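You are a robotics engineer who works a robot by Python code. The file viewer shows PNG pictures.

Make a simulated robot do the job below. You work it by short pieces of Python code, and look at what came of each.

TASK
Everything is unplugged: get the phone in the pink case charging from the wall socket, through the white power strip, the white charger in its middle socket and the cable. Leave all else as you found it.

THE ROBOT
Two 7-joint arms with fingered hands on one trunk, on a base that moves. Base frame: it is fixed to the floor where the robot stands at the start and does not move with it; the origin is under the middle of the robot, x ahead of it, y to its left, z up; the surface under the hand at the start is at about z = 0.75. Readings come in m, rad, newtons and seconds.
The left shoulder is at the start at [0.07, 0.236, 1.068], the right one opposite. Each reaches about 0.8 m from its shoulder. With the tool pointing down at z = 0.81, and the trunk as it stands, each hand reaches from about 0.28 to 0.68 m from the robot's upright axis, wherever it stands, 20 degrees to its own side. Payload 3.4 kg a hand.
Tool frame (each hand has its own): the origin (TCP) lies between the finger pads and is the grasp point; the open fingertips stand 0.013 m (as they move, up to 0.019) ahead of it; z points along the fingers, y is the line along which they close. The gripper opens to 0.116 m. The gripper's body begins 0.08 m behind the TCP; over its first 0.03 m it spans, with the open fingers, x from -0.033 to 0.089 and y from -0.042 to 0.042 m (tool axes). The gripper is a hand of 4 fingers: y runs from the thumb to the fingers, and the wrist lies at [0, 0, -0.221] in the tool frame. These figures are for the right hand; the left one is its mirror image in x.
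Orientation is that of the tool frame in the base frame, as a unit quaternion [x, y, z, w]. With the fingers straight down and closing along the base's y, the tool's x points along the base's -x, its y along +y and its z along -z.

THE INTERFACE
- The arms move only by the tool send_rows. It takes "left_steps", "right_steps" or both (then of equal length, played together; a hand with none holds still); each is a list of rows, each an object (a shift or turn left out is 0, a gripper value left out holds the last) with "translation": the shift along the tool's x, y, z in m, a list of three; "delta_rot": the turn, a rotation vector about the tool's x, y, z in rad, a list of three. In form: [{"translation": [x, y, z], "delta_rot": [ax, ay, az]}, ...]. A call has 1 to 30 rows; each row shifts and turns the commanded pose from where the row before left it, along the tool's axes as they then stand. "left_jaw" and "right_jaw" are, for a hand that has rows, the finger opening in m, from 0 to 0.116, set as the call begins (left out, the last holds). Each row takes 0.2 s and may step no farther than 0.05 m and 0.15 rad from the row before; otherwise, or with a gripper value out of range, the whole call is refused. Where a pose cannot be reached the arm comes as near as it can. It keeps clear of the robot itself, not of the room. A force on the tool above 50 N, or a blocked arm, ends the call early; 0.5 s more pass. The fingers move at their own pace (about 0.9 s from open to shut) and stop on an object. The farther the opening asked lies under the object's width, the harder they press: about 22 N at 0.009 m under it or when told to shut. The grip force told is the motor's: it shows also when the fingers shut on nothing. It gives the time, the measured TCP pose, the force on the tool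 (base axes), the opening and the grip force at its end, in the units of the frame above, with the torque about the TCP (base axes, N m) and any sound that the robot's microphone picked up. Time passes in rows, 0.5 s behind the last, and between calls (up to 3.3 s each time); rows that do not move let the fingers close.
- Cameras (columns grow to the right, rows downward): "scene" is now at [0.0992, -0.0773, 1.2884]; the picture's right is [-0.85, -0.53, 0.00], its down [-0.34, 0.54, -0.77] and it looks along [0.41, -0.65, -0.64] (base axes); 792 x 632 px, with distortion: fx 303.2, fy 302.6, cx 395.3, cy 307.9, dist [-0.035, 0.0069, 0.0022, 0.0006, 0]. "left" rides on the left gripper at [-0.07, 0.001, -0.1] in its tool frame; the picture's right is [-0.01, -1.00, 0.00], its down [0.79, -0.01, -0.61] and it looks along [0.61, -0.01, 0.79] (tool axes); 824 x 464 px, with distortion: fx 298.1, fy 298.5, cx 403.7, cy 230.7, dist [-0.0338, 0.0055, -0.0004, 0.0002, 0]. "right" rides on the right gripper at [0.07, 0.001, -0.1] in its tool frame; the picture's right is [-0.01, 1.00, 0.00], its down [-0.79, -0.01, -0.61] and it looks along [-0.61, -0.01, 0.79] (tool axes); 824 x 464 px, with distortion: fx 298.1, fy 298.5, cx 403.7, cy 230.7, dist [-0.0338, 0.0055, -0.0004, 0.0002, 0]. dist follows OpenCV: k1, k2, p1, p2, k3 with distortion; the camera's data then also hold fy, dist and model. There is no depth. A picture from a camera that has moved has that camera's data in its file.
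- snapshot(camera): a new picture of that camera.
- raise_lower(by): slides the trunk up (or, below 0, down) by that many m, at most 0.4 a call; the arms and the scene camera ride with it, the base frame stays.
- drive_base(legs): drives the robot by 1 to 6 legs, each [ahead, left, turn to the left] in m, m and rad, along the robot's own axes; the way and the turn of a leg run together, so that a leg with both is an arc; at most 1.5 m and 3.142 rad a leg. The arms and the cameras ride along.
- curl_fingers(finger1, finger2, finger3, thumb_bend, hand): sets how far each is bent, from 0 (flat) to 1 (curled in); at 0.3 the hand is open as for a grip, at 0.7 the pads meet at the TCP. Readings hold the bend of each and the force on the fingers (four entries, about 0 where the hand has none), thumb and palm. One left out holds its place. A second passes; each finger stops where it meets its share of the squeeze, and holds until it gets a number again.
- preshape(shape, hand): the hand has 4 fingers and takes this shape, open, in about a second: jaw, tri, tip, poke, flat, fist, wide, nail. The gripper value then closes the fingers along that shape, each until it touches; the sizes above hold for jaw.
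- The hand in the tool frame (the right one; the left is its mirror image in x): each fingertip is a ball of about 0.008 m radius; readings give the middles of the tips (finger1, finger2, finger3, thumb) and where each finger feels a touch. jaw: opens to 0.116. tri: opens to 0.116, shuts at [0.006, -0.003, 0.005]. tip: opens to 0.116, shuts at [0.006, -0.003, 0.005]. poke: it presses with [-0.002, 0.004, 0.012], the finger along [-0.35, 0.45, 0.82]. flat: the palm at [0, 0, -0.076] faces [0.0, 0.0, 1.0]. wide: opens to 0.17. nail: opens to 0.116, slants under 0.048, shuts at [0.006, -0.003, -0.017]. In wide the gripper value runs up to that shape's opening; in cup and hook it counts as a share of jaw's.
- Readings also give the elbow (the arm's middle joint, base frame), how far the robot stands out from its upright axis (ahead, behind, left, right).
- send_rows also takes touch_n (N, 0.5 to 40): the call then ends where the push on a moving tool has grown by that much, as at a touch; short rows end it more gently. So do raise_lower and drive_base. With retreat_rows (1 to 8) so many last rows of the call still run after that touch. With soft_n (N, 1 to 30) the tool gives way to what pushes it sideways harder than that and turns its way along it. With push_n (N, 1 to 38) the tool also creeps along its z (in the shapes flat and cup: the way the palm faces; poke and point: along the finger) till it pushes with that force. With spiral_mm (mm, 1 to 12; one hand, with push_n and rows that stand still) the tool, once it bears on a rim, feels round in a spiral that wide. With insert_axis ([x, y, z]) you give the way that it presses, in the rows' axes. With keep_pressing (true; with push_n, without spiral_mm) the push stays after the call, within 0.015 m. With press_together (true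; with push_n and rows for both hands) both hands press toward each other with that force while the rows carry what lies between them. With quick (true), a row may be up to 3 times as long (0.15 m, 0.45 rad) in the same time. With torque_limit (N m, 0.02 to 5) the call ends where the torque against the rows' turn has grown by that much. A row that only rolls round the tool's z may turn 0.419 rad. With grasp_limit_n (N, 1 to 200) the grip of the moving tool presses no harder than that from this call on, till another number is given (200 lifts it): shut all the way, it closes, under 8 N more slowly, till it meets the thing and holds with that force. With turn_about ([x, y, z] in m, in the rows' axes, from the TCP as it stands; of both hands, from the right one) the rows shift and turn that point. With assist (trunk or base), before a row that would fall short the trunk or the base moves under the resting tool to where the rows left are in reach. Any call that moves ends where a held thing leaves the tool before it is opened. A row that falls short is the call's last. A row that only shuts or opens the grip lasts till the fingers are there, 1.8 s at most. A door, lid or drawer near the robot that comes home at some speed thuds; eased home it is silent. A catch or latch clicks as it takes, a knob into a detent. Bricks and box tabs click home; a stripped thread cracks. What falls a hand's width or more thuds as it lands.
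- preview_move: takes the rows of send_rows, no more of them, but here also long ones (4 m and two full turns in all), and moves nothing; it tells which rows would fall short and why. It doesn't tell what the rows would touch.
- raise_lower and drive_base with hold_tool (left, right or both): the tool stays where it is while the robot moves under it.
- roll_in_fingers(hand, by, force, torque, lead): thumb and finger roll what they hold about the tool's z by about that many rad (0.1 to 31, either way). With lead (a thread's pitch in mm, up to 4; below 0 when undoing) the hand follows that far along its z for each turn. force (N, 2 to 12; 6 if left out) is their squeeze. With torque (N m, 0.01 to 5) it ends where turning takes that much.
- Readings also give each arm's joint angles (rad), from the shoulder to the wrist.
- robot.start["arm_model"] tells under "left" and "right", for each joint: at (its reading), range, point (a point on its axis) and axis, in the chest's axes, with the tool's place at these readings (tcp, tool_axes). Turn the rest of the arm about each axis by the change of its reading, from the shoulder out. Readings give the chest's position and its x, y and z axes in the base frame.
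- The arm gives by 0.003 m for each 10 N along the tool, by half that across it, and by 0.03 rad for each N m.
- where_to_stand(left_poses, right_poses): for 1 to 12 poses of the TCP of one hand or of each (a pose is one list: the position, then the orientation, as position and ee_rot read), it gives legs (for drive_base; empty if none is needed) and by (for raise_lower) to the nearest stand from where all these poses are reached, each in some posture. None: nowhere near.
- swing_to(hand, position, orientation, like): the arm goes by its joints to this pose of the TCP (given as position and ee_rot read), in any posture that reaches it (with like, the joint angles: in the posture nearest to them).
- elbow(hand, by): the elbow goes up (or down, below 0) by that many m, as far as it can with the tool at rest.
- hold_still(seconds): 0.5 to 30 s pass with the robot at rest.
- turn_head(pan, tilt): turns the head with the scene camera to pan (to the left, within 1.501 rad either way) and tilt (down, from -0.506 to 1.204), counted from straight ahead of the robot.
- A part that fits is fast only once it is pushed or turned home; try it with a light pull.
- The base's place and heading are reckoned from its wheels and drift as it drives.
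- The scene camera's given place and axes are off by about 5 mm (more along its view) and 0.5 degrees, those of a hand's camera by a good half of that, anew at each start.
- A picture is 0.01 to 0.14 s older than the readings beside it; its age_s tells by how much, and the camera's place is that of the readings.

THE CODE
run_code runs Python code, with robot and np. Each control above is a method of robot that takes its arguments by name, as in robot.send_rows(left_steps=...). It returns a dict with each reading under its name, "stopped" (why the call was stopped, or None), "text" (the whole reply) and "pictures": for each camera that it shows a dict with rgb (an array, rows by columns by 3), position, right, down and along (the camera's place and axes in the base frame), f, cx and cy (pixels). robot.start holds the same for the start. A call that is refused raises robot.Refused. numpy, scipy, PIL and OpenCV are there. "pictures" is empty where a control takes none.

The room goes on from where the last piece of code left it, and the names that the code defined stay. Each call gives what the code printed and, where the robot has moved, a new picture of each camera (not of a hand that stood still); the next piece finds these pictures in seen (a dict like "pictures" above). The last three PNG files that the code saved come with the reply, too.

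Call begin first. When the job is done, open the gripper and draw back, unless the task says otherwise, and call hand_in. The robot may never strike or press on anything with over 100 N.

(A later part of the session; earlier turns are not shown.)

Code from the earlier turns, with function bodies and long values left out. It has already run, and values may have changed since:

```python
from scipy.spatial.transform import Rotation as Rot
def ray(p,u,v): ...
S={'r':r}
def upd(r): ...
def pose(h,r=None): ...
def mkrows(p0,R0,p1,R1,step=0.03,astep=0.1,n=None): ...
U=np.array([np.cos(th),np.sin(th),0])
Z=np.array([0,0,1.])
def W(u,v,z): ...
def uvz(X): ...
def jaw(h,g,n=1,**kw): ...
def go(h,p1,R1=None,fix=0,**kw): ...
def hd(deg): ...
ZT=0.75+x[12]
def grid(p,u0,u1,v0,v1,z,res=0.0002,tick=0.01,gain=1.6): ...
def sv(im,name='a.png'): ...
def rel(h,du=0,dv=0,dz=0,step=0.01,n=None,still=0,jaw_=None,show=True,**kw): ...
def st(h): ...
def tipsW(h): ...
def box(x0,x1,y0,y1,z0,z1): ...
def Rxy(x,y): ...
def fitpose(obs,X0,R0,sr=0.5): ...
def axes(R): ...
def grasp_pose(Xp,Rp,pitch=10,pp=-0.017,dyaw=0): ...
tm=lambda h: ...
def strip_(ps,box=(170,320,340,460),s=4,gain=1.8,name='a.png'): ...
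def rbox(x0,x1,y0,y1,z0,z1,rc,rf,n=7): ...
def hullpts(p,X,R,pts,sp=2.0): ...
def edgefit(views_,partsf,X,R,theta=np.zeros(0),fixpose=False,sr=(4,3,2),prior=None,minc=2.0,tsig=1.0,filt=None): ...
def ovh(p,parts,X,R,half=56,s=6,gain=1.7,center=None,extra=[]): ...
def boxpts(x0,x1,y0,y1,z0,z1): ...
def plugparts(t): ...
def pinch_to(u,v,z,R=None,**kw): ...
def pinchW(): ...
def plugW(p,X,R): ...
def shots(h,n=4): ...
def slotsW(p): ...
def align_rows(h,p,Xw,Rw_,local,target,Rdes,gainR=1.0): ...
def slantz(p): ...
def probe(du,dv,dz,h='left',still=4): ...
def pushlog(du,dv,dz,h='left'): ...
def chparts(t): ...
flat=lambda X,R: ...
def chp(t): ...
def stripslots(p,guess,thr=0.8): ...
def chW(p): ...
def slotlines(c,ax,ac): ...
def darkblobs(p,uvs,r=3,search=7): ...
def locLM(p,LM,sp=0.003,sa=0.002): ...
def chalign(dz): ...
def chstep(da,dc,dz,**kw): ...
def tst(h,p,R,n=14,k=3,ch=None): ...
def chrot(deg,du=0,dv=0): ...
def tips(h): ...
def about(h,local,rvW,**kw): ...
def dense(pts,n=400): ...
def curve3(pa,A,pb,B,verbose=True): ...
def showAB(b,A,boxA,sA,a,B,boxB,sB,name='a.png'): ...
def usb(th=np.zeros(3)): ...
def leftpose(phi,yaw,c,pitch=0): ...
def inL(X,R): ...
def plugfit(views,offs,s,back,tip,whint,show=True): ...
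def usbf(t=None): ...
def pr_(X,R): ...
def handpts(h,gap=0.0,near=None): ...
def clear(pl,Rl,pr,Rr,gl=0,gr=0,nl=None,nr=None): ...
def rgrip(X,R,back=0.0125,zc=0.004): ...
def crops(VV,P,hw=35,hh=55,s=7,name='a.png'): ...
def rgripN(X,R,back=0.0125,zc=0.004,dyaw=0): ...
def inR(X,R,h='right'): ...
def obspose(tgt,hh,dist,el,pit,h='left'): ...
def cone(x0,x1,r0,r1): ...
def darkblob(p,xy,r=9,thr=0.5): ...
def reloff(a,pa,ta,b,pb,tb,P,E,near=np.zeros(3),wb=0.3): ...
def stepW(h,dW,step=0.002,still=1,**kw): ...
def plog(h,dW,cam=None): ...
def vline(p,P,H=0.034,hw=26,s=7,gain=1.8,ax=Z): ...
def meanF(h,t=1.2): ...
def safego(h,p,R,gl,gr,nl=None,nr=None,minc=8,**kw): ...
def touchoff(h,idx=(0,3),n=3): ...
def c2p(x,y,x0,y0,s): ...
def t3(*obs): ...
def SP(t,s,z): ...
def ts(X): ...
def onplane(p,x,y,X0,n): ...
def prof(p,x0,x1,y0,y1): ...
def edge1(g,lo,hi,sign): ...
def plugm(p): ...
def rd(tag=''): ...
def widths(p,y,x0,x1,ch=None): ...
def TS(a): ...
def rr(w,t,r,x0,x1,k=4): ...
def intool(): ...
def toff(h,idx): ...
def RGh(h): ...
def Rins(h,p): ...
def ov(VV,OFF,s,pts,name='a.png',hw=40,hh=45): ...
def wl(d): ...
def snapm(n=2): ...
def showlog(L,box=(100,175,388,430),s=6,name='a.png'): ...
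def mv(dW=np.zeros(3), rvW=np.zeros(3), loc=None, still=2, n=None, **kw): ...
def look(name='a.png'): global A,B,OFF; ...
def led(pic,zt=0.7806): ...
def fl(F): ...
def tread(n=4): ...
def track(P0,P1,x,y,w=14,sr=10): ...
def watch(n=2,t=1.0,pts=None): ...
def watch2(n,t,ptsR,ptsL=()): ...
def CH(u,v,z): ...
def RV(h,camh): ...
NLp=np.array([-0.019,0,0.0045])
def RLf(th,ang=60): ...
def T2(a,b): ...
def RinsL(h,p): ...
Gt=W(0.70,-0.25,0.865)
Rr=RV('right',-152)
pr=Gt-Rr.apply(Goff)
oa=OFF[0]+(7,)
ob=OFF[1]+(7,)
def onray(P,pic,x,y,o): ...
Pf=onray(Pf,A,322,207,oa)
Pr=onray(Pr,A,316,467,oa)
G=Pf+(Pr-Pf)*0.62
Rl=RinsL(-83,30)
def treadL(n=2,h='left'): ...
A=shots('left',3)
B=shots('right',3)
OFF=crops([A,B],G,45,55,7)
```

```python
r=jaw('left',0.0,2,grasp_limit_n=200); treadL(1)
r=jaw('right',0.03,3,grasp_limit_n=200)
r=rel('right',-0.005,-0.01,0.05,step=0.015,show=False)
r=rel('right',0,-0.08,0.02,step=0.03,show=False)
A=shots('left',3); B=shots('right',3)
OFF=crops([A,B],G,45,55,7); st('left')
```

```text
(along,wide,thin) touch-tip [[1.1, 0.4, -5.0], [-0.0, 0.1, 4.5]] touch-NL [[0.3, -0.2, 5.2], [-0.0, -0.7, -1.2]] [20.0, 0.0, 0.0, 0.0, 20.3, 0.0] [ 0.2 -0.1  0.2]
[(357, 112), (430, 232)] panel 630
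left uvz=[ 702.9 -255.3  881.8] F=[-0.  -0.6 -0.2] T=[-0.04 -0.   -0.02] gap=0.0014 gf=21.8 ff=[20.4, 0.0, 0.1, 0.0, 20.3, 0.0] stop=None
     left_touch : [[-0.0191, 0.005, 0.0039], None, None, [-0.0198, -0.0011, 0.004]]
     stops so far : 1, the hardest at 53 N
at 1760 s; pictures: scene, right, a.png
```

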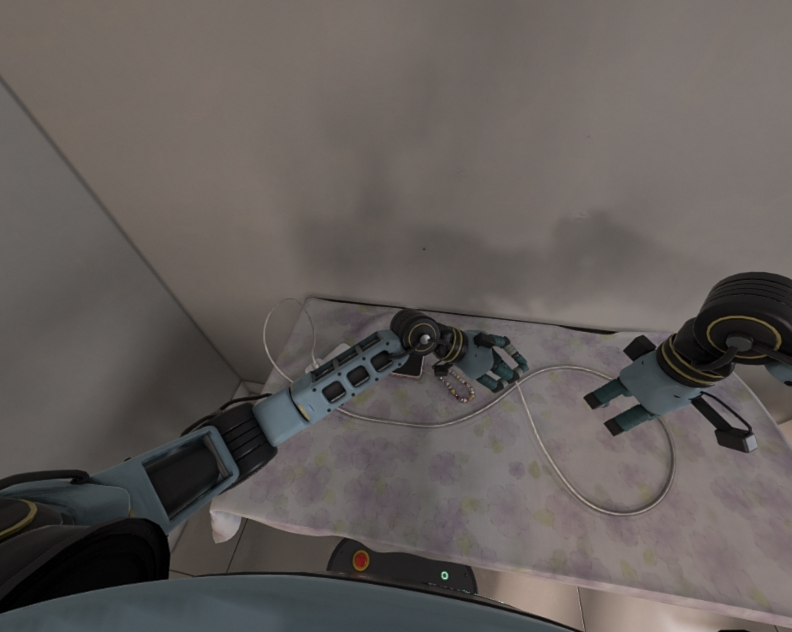

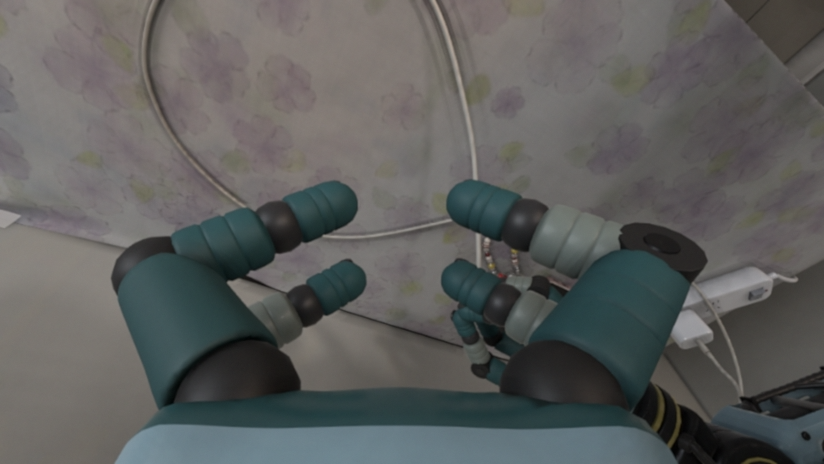

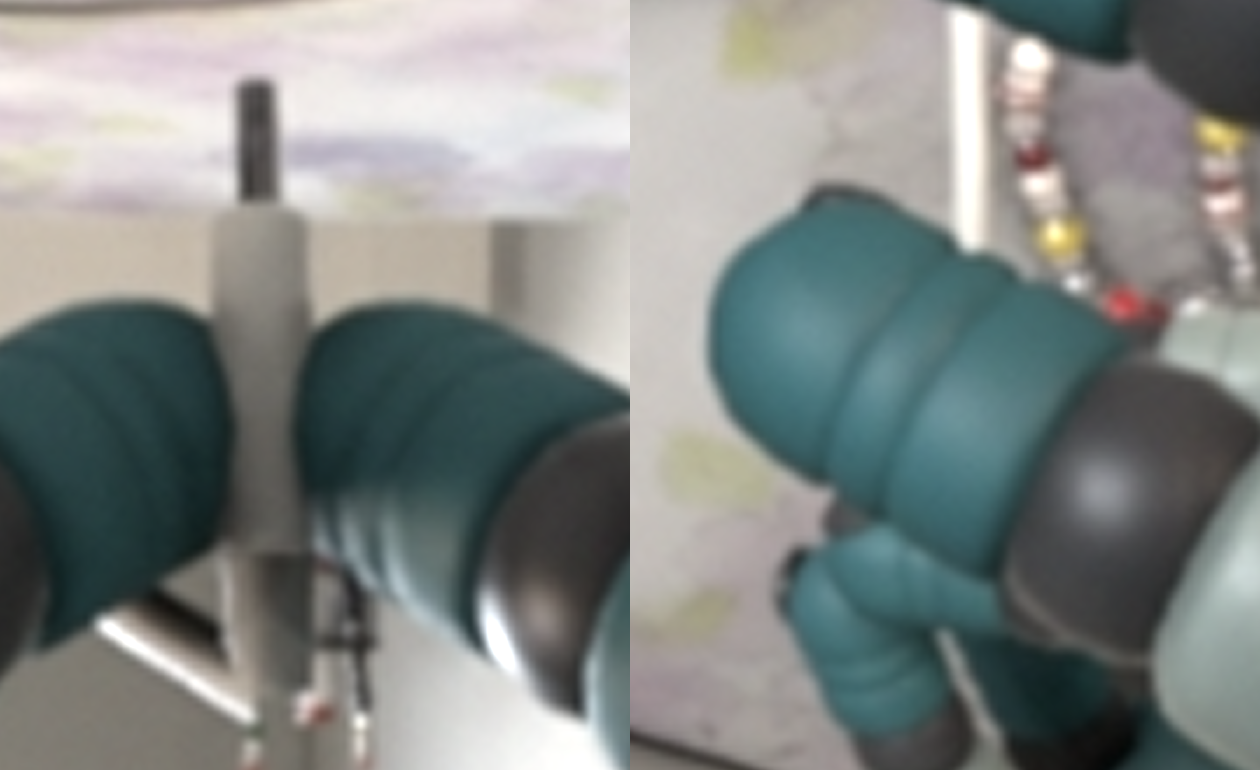

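```python
Rl=RLf(0); Gw=W(0.59,-0.15,0.865)
r=go('left',Gw-Rl.apply(NLp),Rl,step=0.02,astep=0.1)
print(S['r']['left_joint angles'],np.round(uvz(S['r']['left_elbow']),2),S['r']['left_finger forces'])
r=upd(robot.preshape(shape='jaw',hand='right'))
r=go('right',W(0.70,-0.33,0.95),RV('right',-2),step=0.04,astep=0.14,jaw=0.10)
print(S['r']['right_joint angles'])
r=safego('right',W(0.775,-0.06,0.86),RV('right',-2),0.0,0.10,step=0.03)
print(S['r']['right_joint angles'],np.round(uvz(S['r']['right_elbow']),2))
B=shots('right',3)
sv(grid(B,0.68,0.90,-0.16,0.06,ZT+0.011,res=0.0003,tick=0.02),'a.png')
```

```text
left at [ 0.5721 -0.157   0.8658] err mm [ 0.8 -1.4  0.8] ang [-0.    -0.007 -0.003] F [0.3, -0.7, 0.1] stop None
[-0.059, 0.66, -1.063, 2.0, -2.525, -0.199, -0.353] [0.32 0.3  0.95] [20.9, 0.0, 0.1, 0.1, 20.9, 0.0]
right at [ 0.6995 -0.3315  0.9512] err mm [-0.5 -1.5  1.2] ang [ 0.002 -0.002  0.001] F [-0.7, 0.1, 0.1] stop None
[1.265, 1.03, -1.232, 1.943, -1.689, 1.696, -0.653]
clear (110, [-19.0, -8.0, 5.0], [-19.0, -58.0, 5.0])
right at [ 0.7748 -0.0595  0.8585] err mm [-0.2  0.5 -1.5] ang [-0.002  0.002 -0.001] F [-0.3, -0.3, 0.6] stop None
[1.267, 0.014, -1.419, 1.026, -1.911, 1.536, -0.534] [ 0.59 -0.3   1.1 ]
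at 1772 s; pictures: scene, right, left, a.png
```

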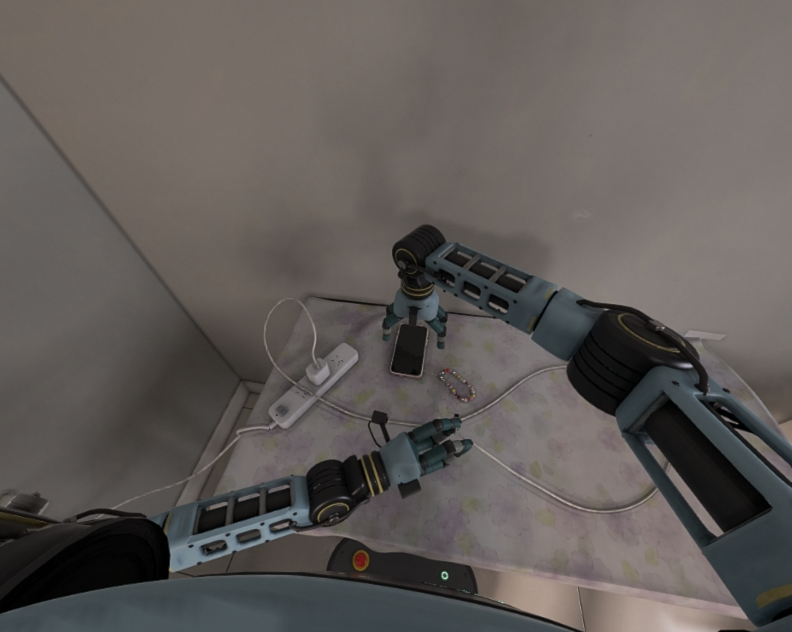

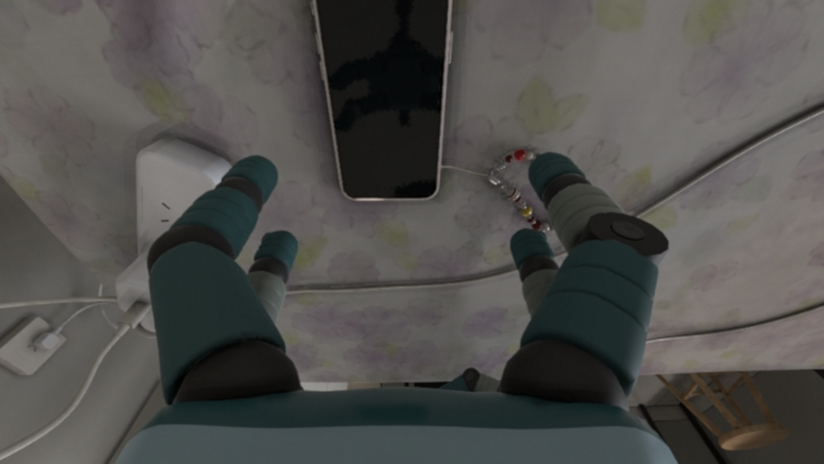

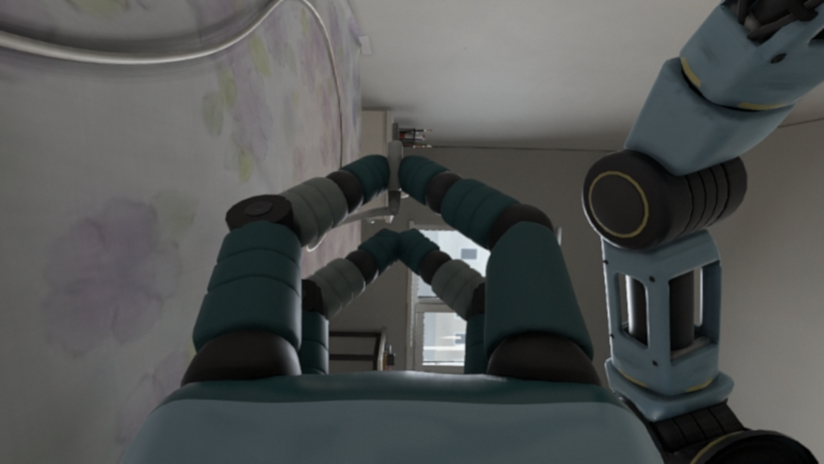

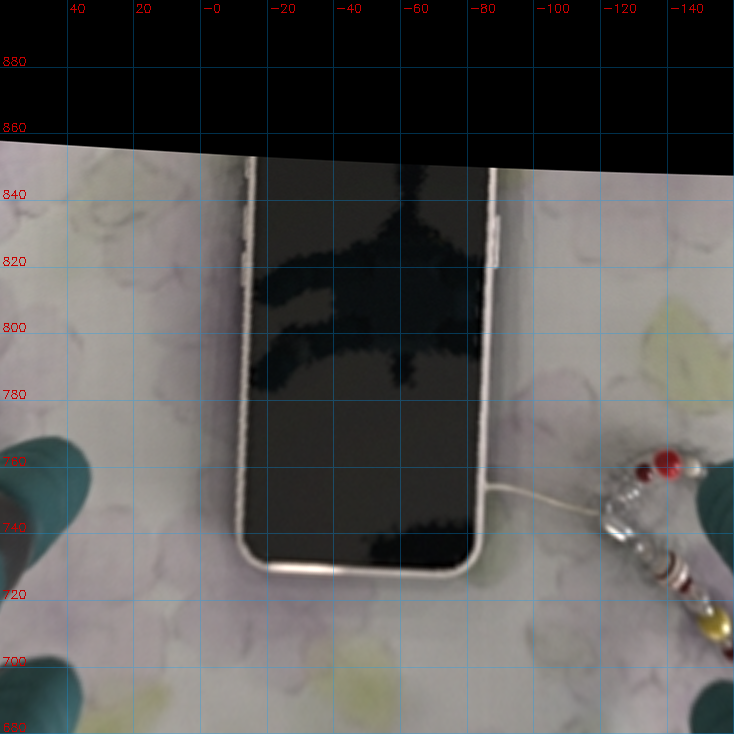

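```python
PH0=W(0.7275,-0.0475,ZT); RP=RV('right',-2)
r=go('right',W(0.7835,-0.0495,0.775),RP,step=0.025,fix=1,jaw=0.09)
r=rel('right',0,0,-0.014,step=0.002,touch_n=1.5)
print(tipsW('right'))
r=rel('right',0,0,0.0008,step=0.002,show=False)
r=jaw('right',0.07,3,grasp_limit_n=8); st('right')
r=jaw('right',0.06,2,grasp_limit_n=200); st('right'); print(tipsW('right'))
PHG=pose('right'); B=shots('right',2); sv(np.clip(B['rgb']*1.6,0,255).astype(np.uint8),'a.png')
```

```text
right at [ 0.7831 -0.051   0.7763] err mm [-0.4 -1.5  1.3] ang [ 0.005  0.003 -0.001] F [0.3, -0.4, -1.1] stop None
right uvz=[785.1 -49.7 763.4] F=[ 0.3 -0.2 -0.4] T=[0.   0.02 0.01] gap=0.0906 gf=0.0 ff=[0.0, 0.0, 0.0, 0.1, 0.1, 0.1] stop=stopped in row 8 (right hand): the force on the tool changed by as much as was asked; the commanded pose now lies on the row's line, as far along as the tool got
     stops so far : 1, the hardest at 53 N
     stopped in row 8 (right hand) : the force on the tool changed by as much as was asked; the commanded pose now lies on the row's line, as far along as the tool got
[[ 802.  -103.3  758.1]
 [ 764.2 -101.6  758. ]
 [ 767.4    4.6  759.4]
 [ 806.2    2.5  758.5]]
right uvz=[783.5 -50.2 764.1] F=[-0.1  0.1  0. ] T=[-0.02  0.   -0.02] gap=0.0712 gf=3.3 ff=[3.8, 3.6, 3.3, 0.0, 3.9, 0.0] stop=None
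     right_touch : [[0.0194, 0.0374, 0.0048], [-0.0192, 0.0374, 0.0054], [-0.0188, -0.0379, 0.0056], [0.0187, -0.037, 0.0039]]
     stops so far : 1, the hardest at 53 N
right uvz=[782.2 -50.  764.8] F=[-0.4  0.2  0.1] T=[0.   0.07 0.01] gap=0.0678 gf=19.7 ff=[20.7, 20.3, 19.1, 0.0, 22.0, 0.1] stop=None
     right_touch : [[0.019, 0.0386, 0.0051], [-0.0186, 0.0379, 0.0054], [-0.0191, -0.0368, 0.0046], [0.0194, -0.0371, 0.0037]]
     stops so far : 1, the hardest at 53 N
[[799.4 -93.4 759.6]
 [761.7 -91.5 759.3]
 [764.9  -7.6 760.5]
 [802.1  -9.  761.7]]
at 1781 s; pictures: scene, right, a.png
```

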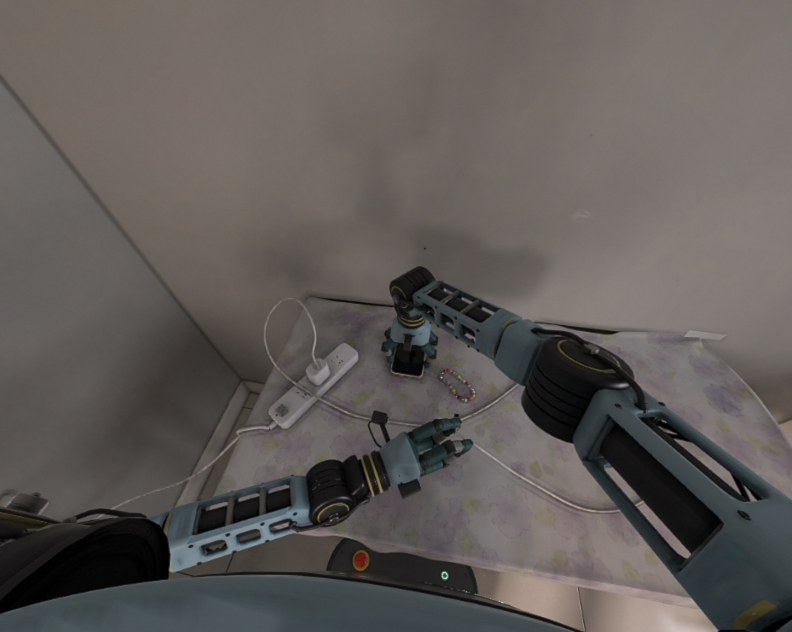

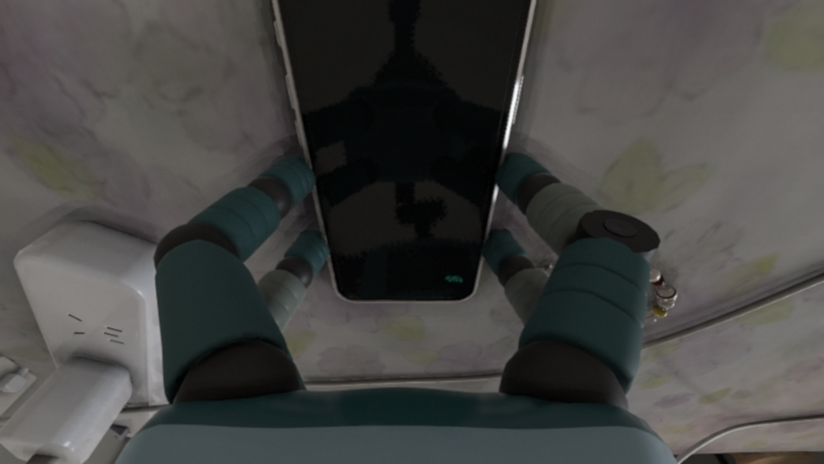

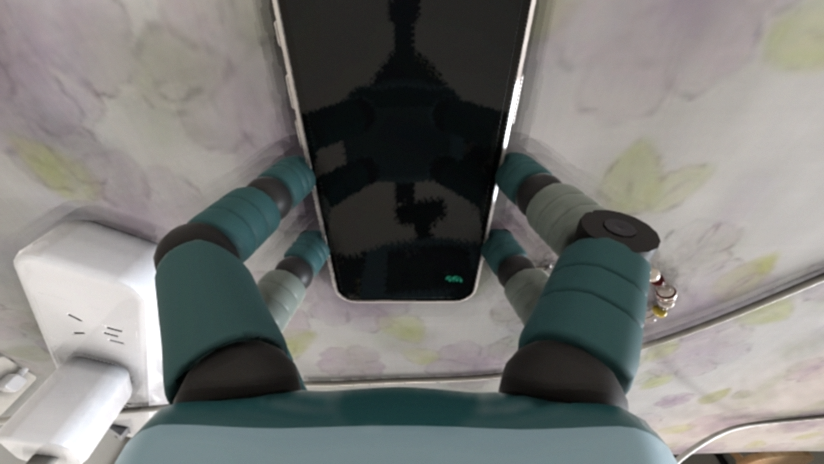

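```python
PORTR=PHG[1].inv().apply(W(0.7275,-0.0475,ZT+0.0055)-PHG[0]); print(PORTR)
r=rel('right',0,0,0.015,step=0.005,still=2)
r=go('right',W(0.77,-0.10,0.865),RP,step=0.02)
pl,Rl=pose('left'); Gn=pl+Rl.apply(NLp)
tgt=Gn+U*0.055
r=safego('right',tgt-RV('right',0).apply(PORTR),RV('right',0),0.0,0.07,step=0.015,fix=1)
st('right'); print(S['r']['right_joint angles'])
A=shots('left',3); B=shots('right',3)
sv(np.clip(A['rgb']*1.6,0,255).astype(np.uint8),'b.png')
OFF=crops([A,B],Gn+U*0.035,70,85,4)
```

```text
[-0.0548 -0.0006  0.008 ]
right uvz=[782.5 -50.6 779.1] F=[-0.2 -0.3 -1.7] T=[ 0.01  0.03 -0.04] gap=0.0678 gf=19.2 ff=[20.0, 20.0, 18.5, 0.0, 21.3, 0.0] stop=None
     right_touch : [[0.0197, 0.0381, 0.0056], [-0.0192, 0.0382, 0.0051], [-0.0189, -0.0365, 0.005], [0.0193, -0.0373, 0.0038]]
     stops so far : 1, the hardest at 53 N
right at [ 0.7703 -0.0982  0.8655] err mm [0.3 1.8 0.5] ang [-0.002  0.002  0.001] F [-0.3, 0.2, -0.8] stop None
clear (82, [-19.0, -8.0, 5.0], [-19.0, -43.0, 5.0])
right at [ 0.7012 -0.1499  0.8734] err mm [1.1 0.3 0.3] ang [-0.002  0.002  0.001] F [0.2, -0.3, -2.4] stop None
right uvz=[ 701.2 -149.9  873.4] F=[ 0.3 -0.2 -2.4] T=[-0.    0.04  0.01] gap=0.0678 gf=19.1 ff=[19.9, 20.0, 18.5, 0.1, 21.3, 0.0] stop=None
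     right_touch : [[0.0189, 0.0395, 0.0045], [-0.0185, 0.0384, 0.0052], [-0.0183, -0.0372, 0.0048], [0.0186, -0.0365, 0.0037]]
     stops so far : 1, the hardest at 53 N
[1.23, 0.482, -1.428, 1.719, -1.876, 1.593, -0.354]
[(329, -8), (334, 227)] panel 560
at 1788 s; pictures: scene, right, b.png, a.png
```

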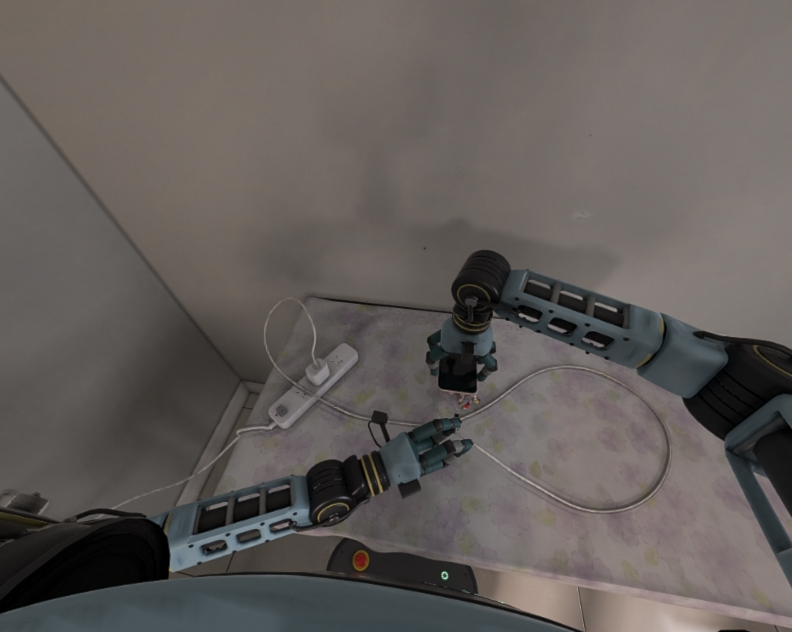

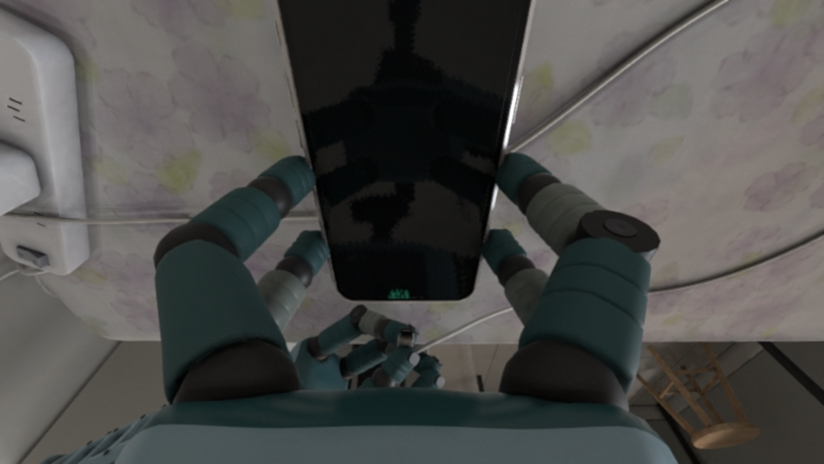

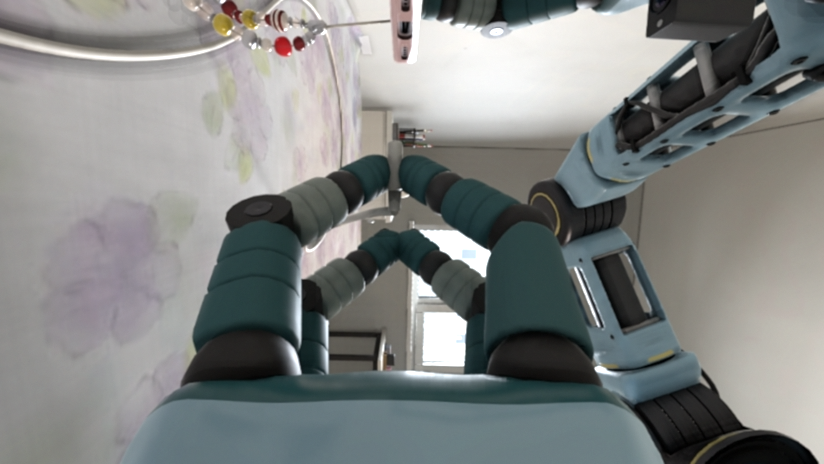

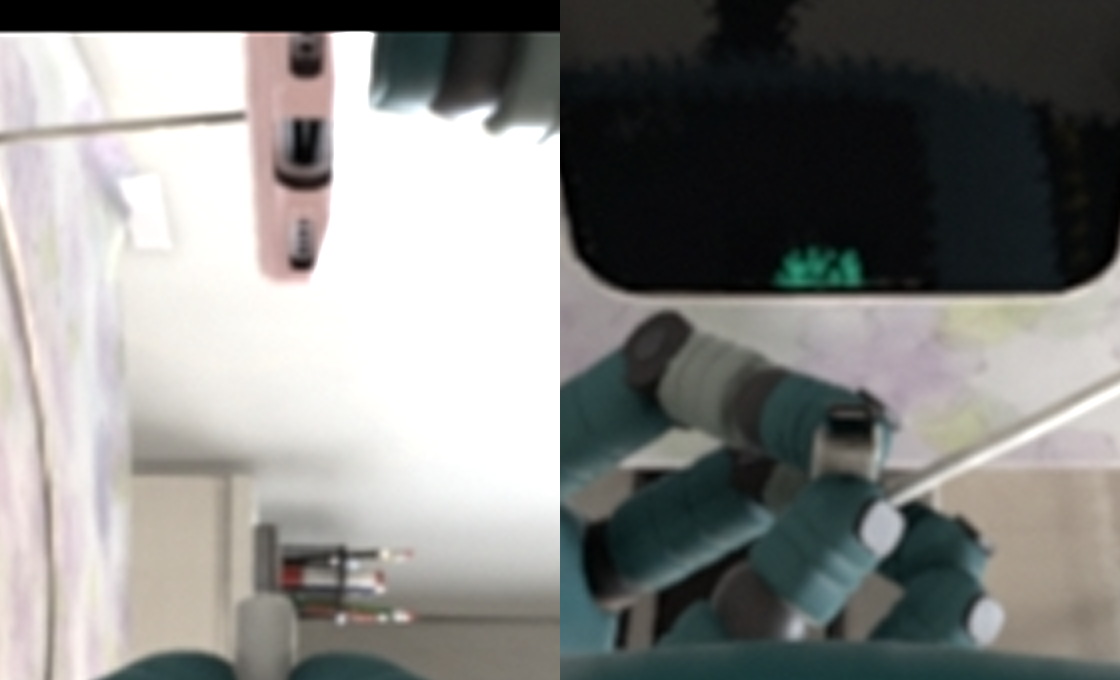

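```python
r=rel('right',-0.026,0,-0.003,step=0.007,still=2)
def look2(name='a.png',n=4,s=8,hw=36,hh=48):
    global A,B,OFF
    A=shots('left',n); B=shots('right',n)
    pl,Rl=pose('left'); OFF=crops([A,B],pl+Rl.apply(NLp)+U*0.016,hw,hh,s,name=name)
look2()
```

```text
right uvz=[ 676.  -150.9  871.2] F=[-0.6  0.1 -2.2] T=[ 0.    0.   -0.01] gap=0.0678 gf=19.2 ff=[19.9, 19.8, 18.6, 0.0, 21.3, 0.0] stop=None
     right_touch : [[0.0195, 0.0392, 0.0051], [-0.0189, 0.0377, 0.0047], [-0.0188, -0.0373, 0.0043], [0.0198, -0.037, 0.0039]]
     stops so far : 1, the hardest at 53 N
[(362, 79), (369, 262)] panel 576
at 1789 s; pictures: scene, right, a.png
```

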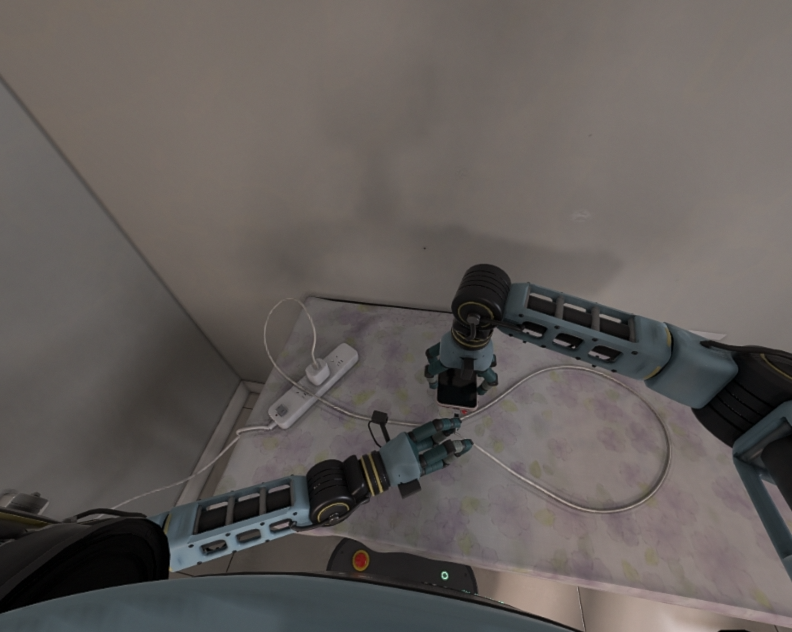

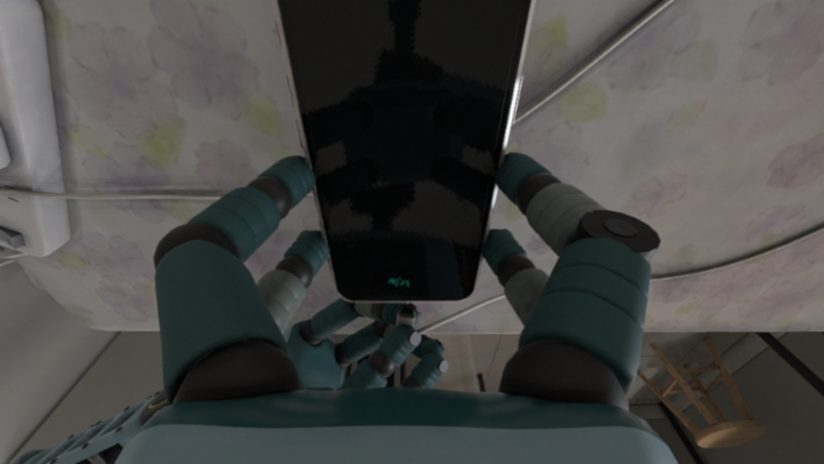

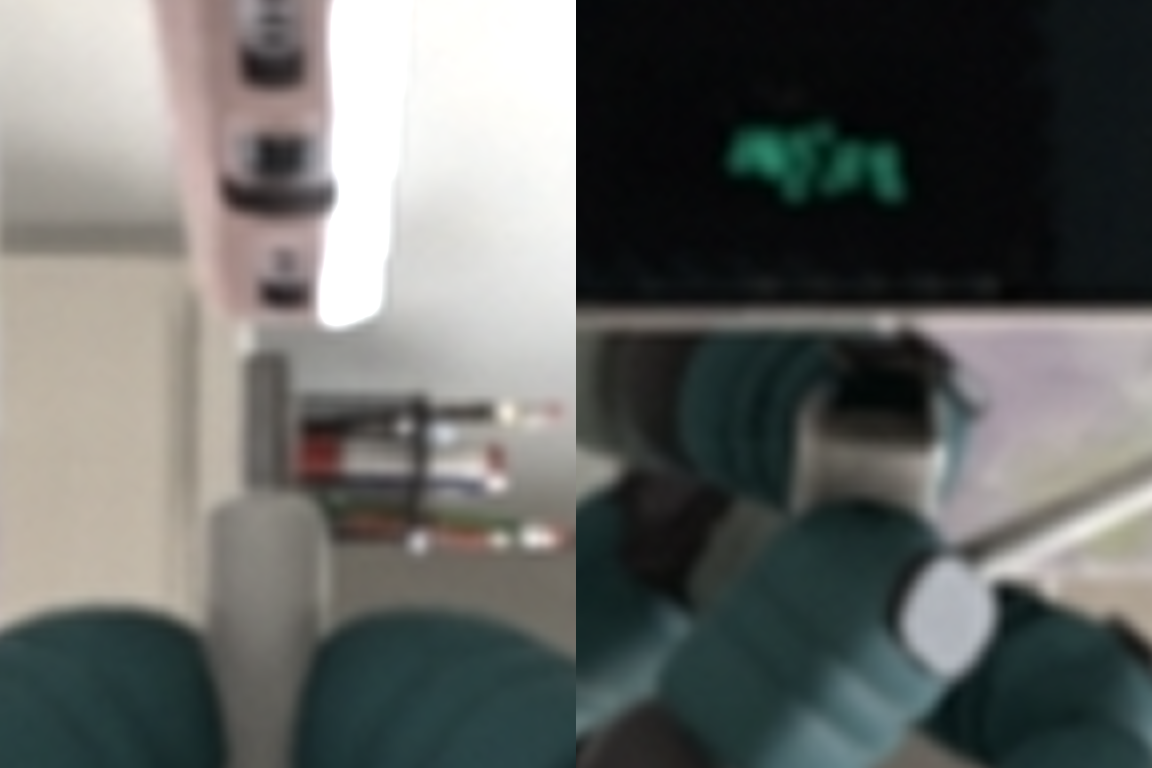

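```python
B=shots('right',8)
pl,Rl=pose('left'); Gn=pl+Rl.apply(NLp); pr,Rr=pose('right'); Pq=pr+Rr.apply(PORTR); print(uvz(Gn),uvz(Pq))
g1=grid(B,0.575,0.635,-0.175,-0.125,Gn[2]+0.0028,res=0.00008,tick=0.01,gain=2.4)
sv(g1,'a.png')
g2=grid(B,0.605,0.72,-0.20,-0.10,Pq[2]+0.0052,res=0.00015,tick=0.02,gain=2.0); sv(g2,'b.png')
```

```text
[ 0.5902 -0.1501  0.8651] [ 0.6212 -0.1503  0.863 ]
at 1789 s; pictures: a.png, b.png
```

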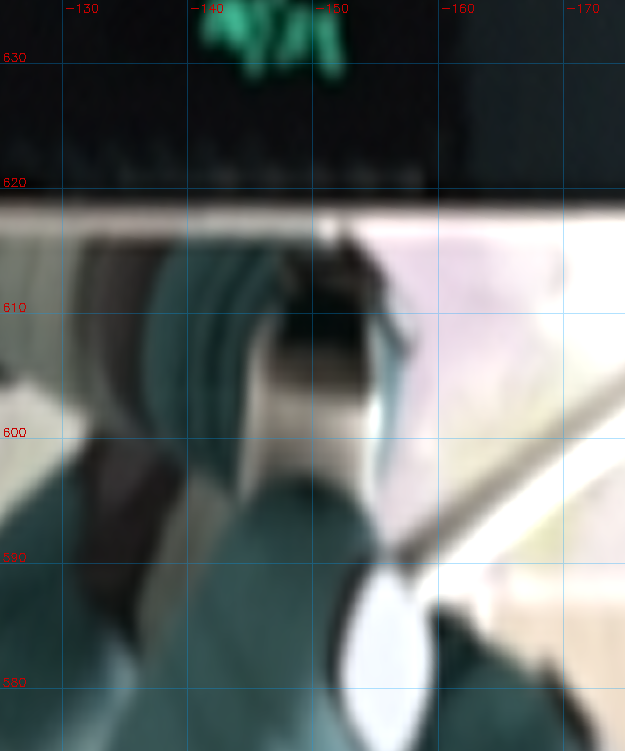

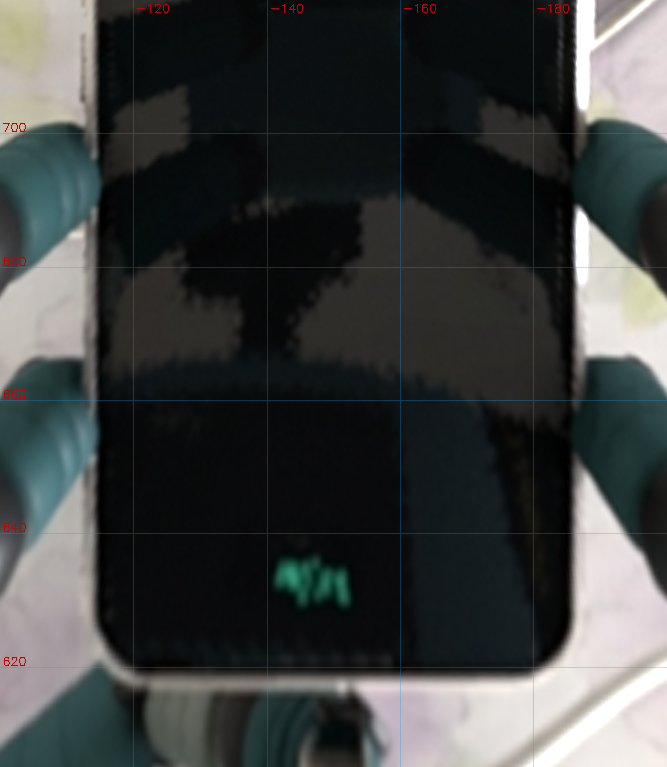

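```python
def mvh(h,dW=np.zeros(3),rvW=np.zeros(3),loc=None,still=2,n=None,**kw):
    loc=(NLp if h=='left' else PORTR) if loc is None else loc
    p,R=pose(h); R2=Rot.from_rotvec(rvW)*R; p2=p+R.apply(loc)-R2.apply(loc)+dW
    n=n or max(1,int(np.ceil(max(np.linalg.norm(dW)/0.0015,np.linalg.norm(rvW)/0.03))))
    r=upd(robot.send_rows(**{h+'_steps':mkrows(p,R,p2,R2,n=n)+[{}]*still},**kw)); return rep(r,h,dW,rvW)
def rep(r,h='',dW=np.zeros(3),rvW=np.zeros(3)):
    FL=uvz(r.get('left_mean force',r['left_force'])); FR=uvz(r.get('right_mean force',r['right_force']))
    pl,Rl=pose('left'); pr,Rr=pose('right'); a=uvz(pl+Rl.apply(NLp))*1000; b=uvz(pr+Rr.apply(PORTR))*1000
    print(h[:1],np.round(uvz(dW)*1000,1),np.round(np.degrees(uvz(rvW)),1),'FL',np.round(FL,1),'FR',np.round(FR,1),'port-grip',np.round(b-a,1),'grip',np.round(a,1),r['left_finger forces'][0],r['left_finger forces'][4],r['stopped'],r.get('heard',''))
    return np.array(FL)
F=mvh('left',rvW=Z*np.radians(4))
def top(name='b.png'):
    pl,Rl=pose('left'); Gn=uvz(pl+Rl.apply(NLp))
    sv(grid(B,Gn[0]-0.012,Gn[0]+0.04,-0.175,-0.125,Gn[2]+0.002,res=0.00008,tick=0.01,gain=2.4),name)
look2(n=6); top()
```

```text
l [0. 0. 0.] [0. 0. 4.] FL [0.1 0.1 0. ] FR [ 0.2  0.1 -2.1] port-grip [31.2  0.8 -2.6] grip [ 590.1 -151.1  865.5] 20.8 20.8 None 
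[(366, 76), (371, 262)] panel 576
at 1791 s; pictures: scene, left, a.png, b.png
```

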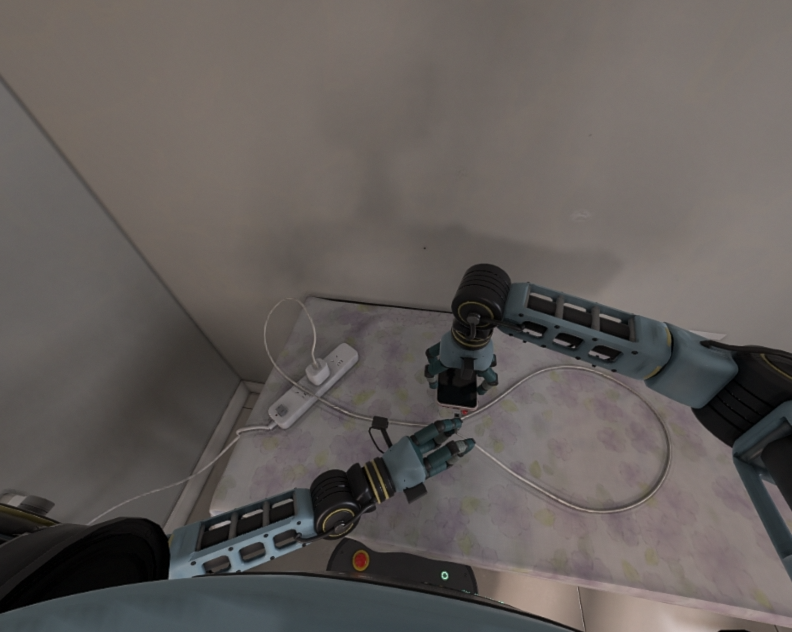

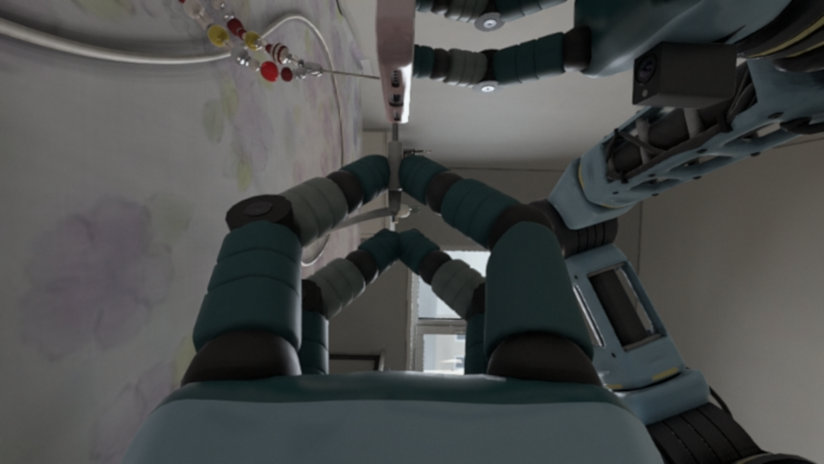

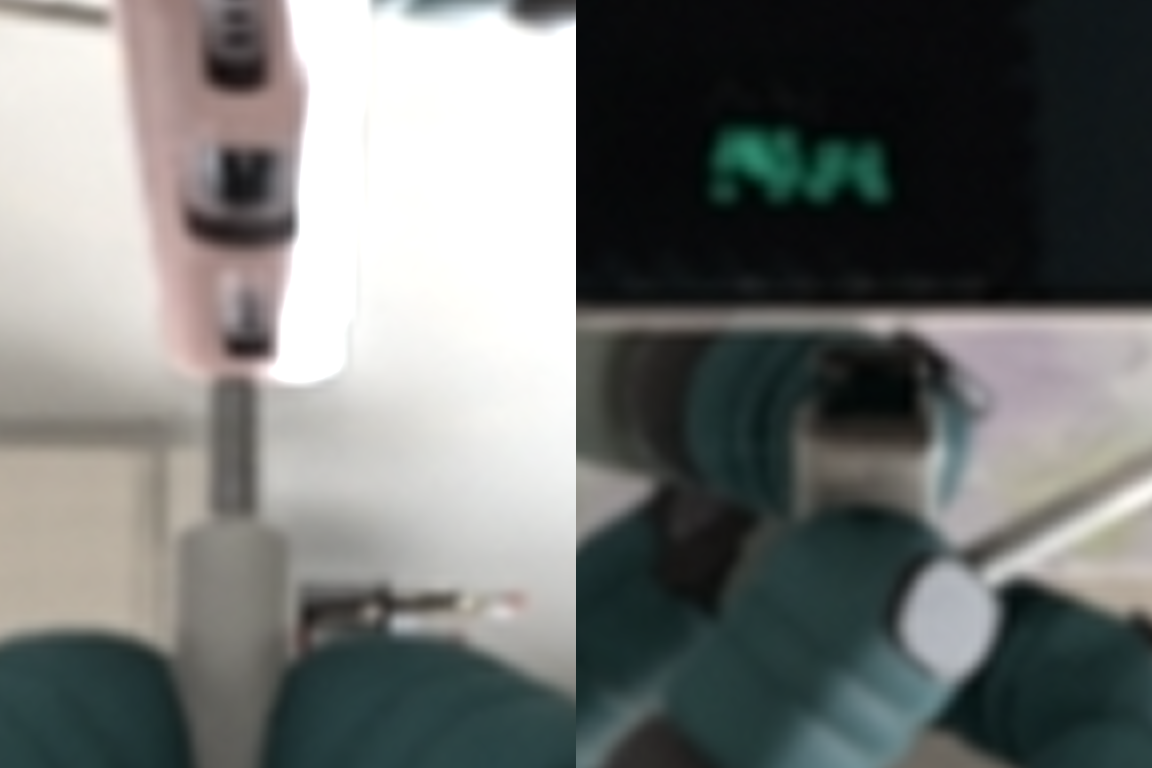

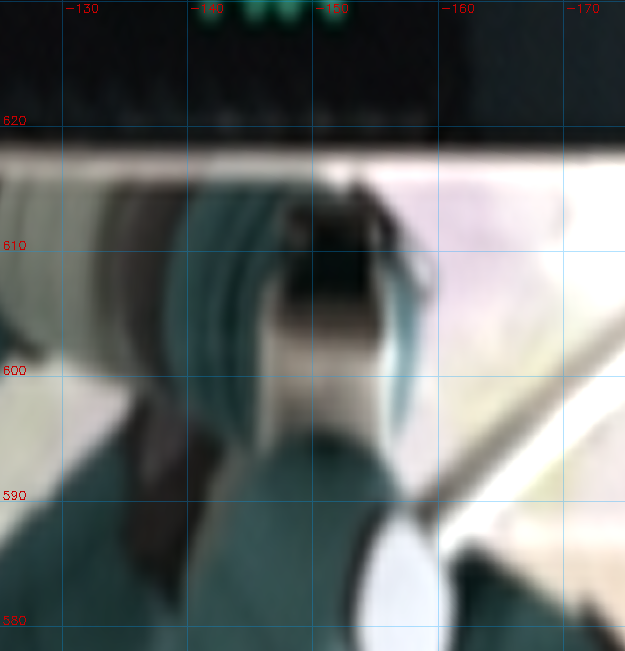

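```python
F=mvh('left',W(0.003,0.0012,0.0005))
look2(n=4); top()
F=mvh('left',W(0.005,0,0))
look2(n=4,name='c.png')
```

```text
l [3.  1.2 0.5] [0. 0. 0.] FL [-0.1  0.  -0. ] FR [-0.   0.  -2.2] port-grip [29.2 -0.2 -2.8] grip [ 592.  -150.2  865.7] 20.8 20.7 None 
[(361, 81), (369, 261)] panel 576
l [5. 0. 0.] [0. 0. 0.] FL [0.2 0.  0.2] FR [-0.2 -0.1 -1.7] port-grip [23.1  0.2 -2.9] grip [ 598.1 -150.6  865.8] 20.8 20.7 None 
[(364, 79), (370, 254)] panel 576
at 1794 s; pictures: scene, left, a.png, b.png, c.png
```

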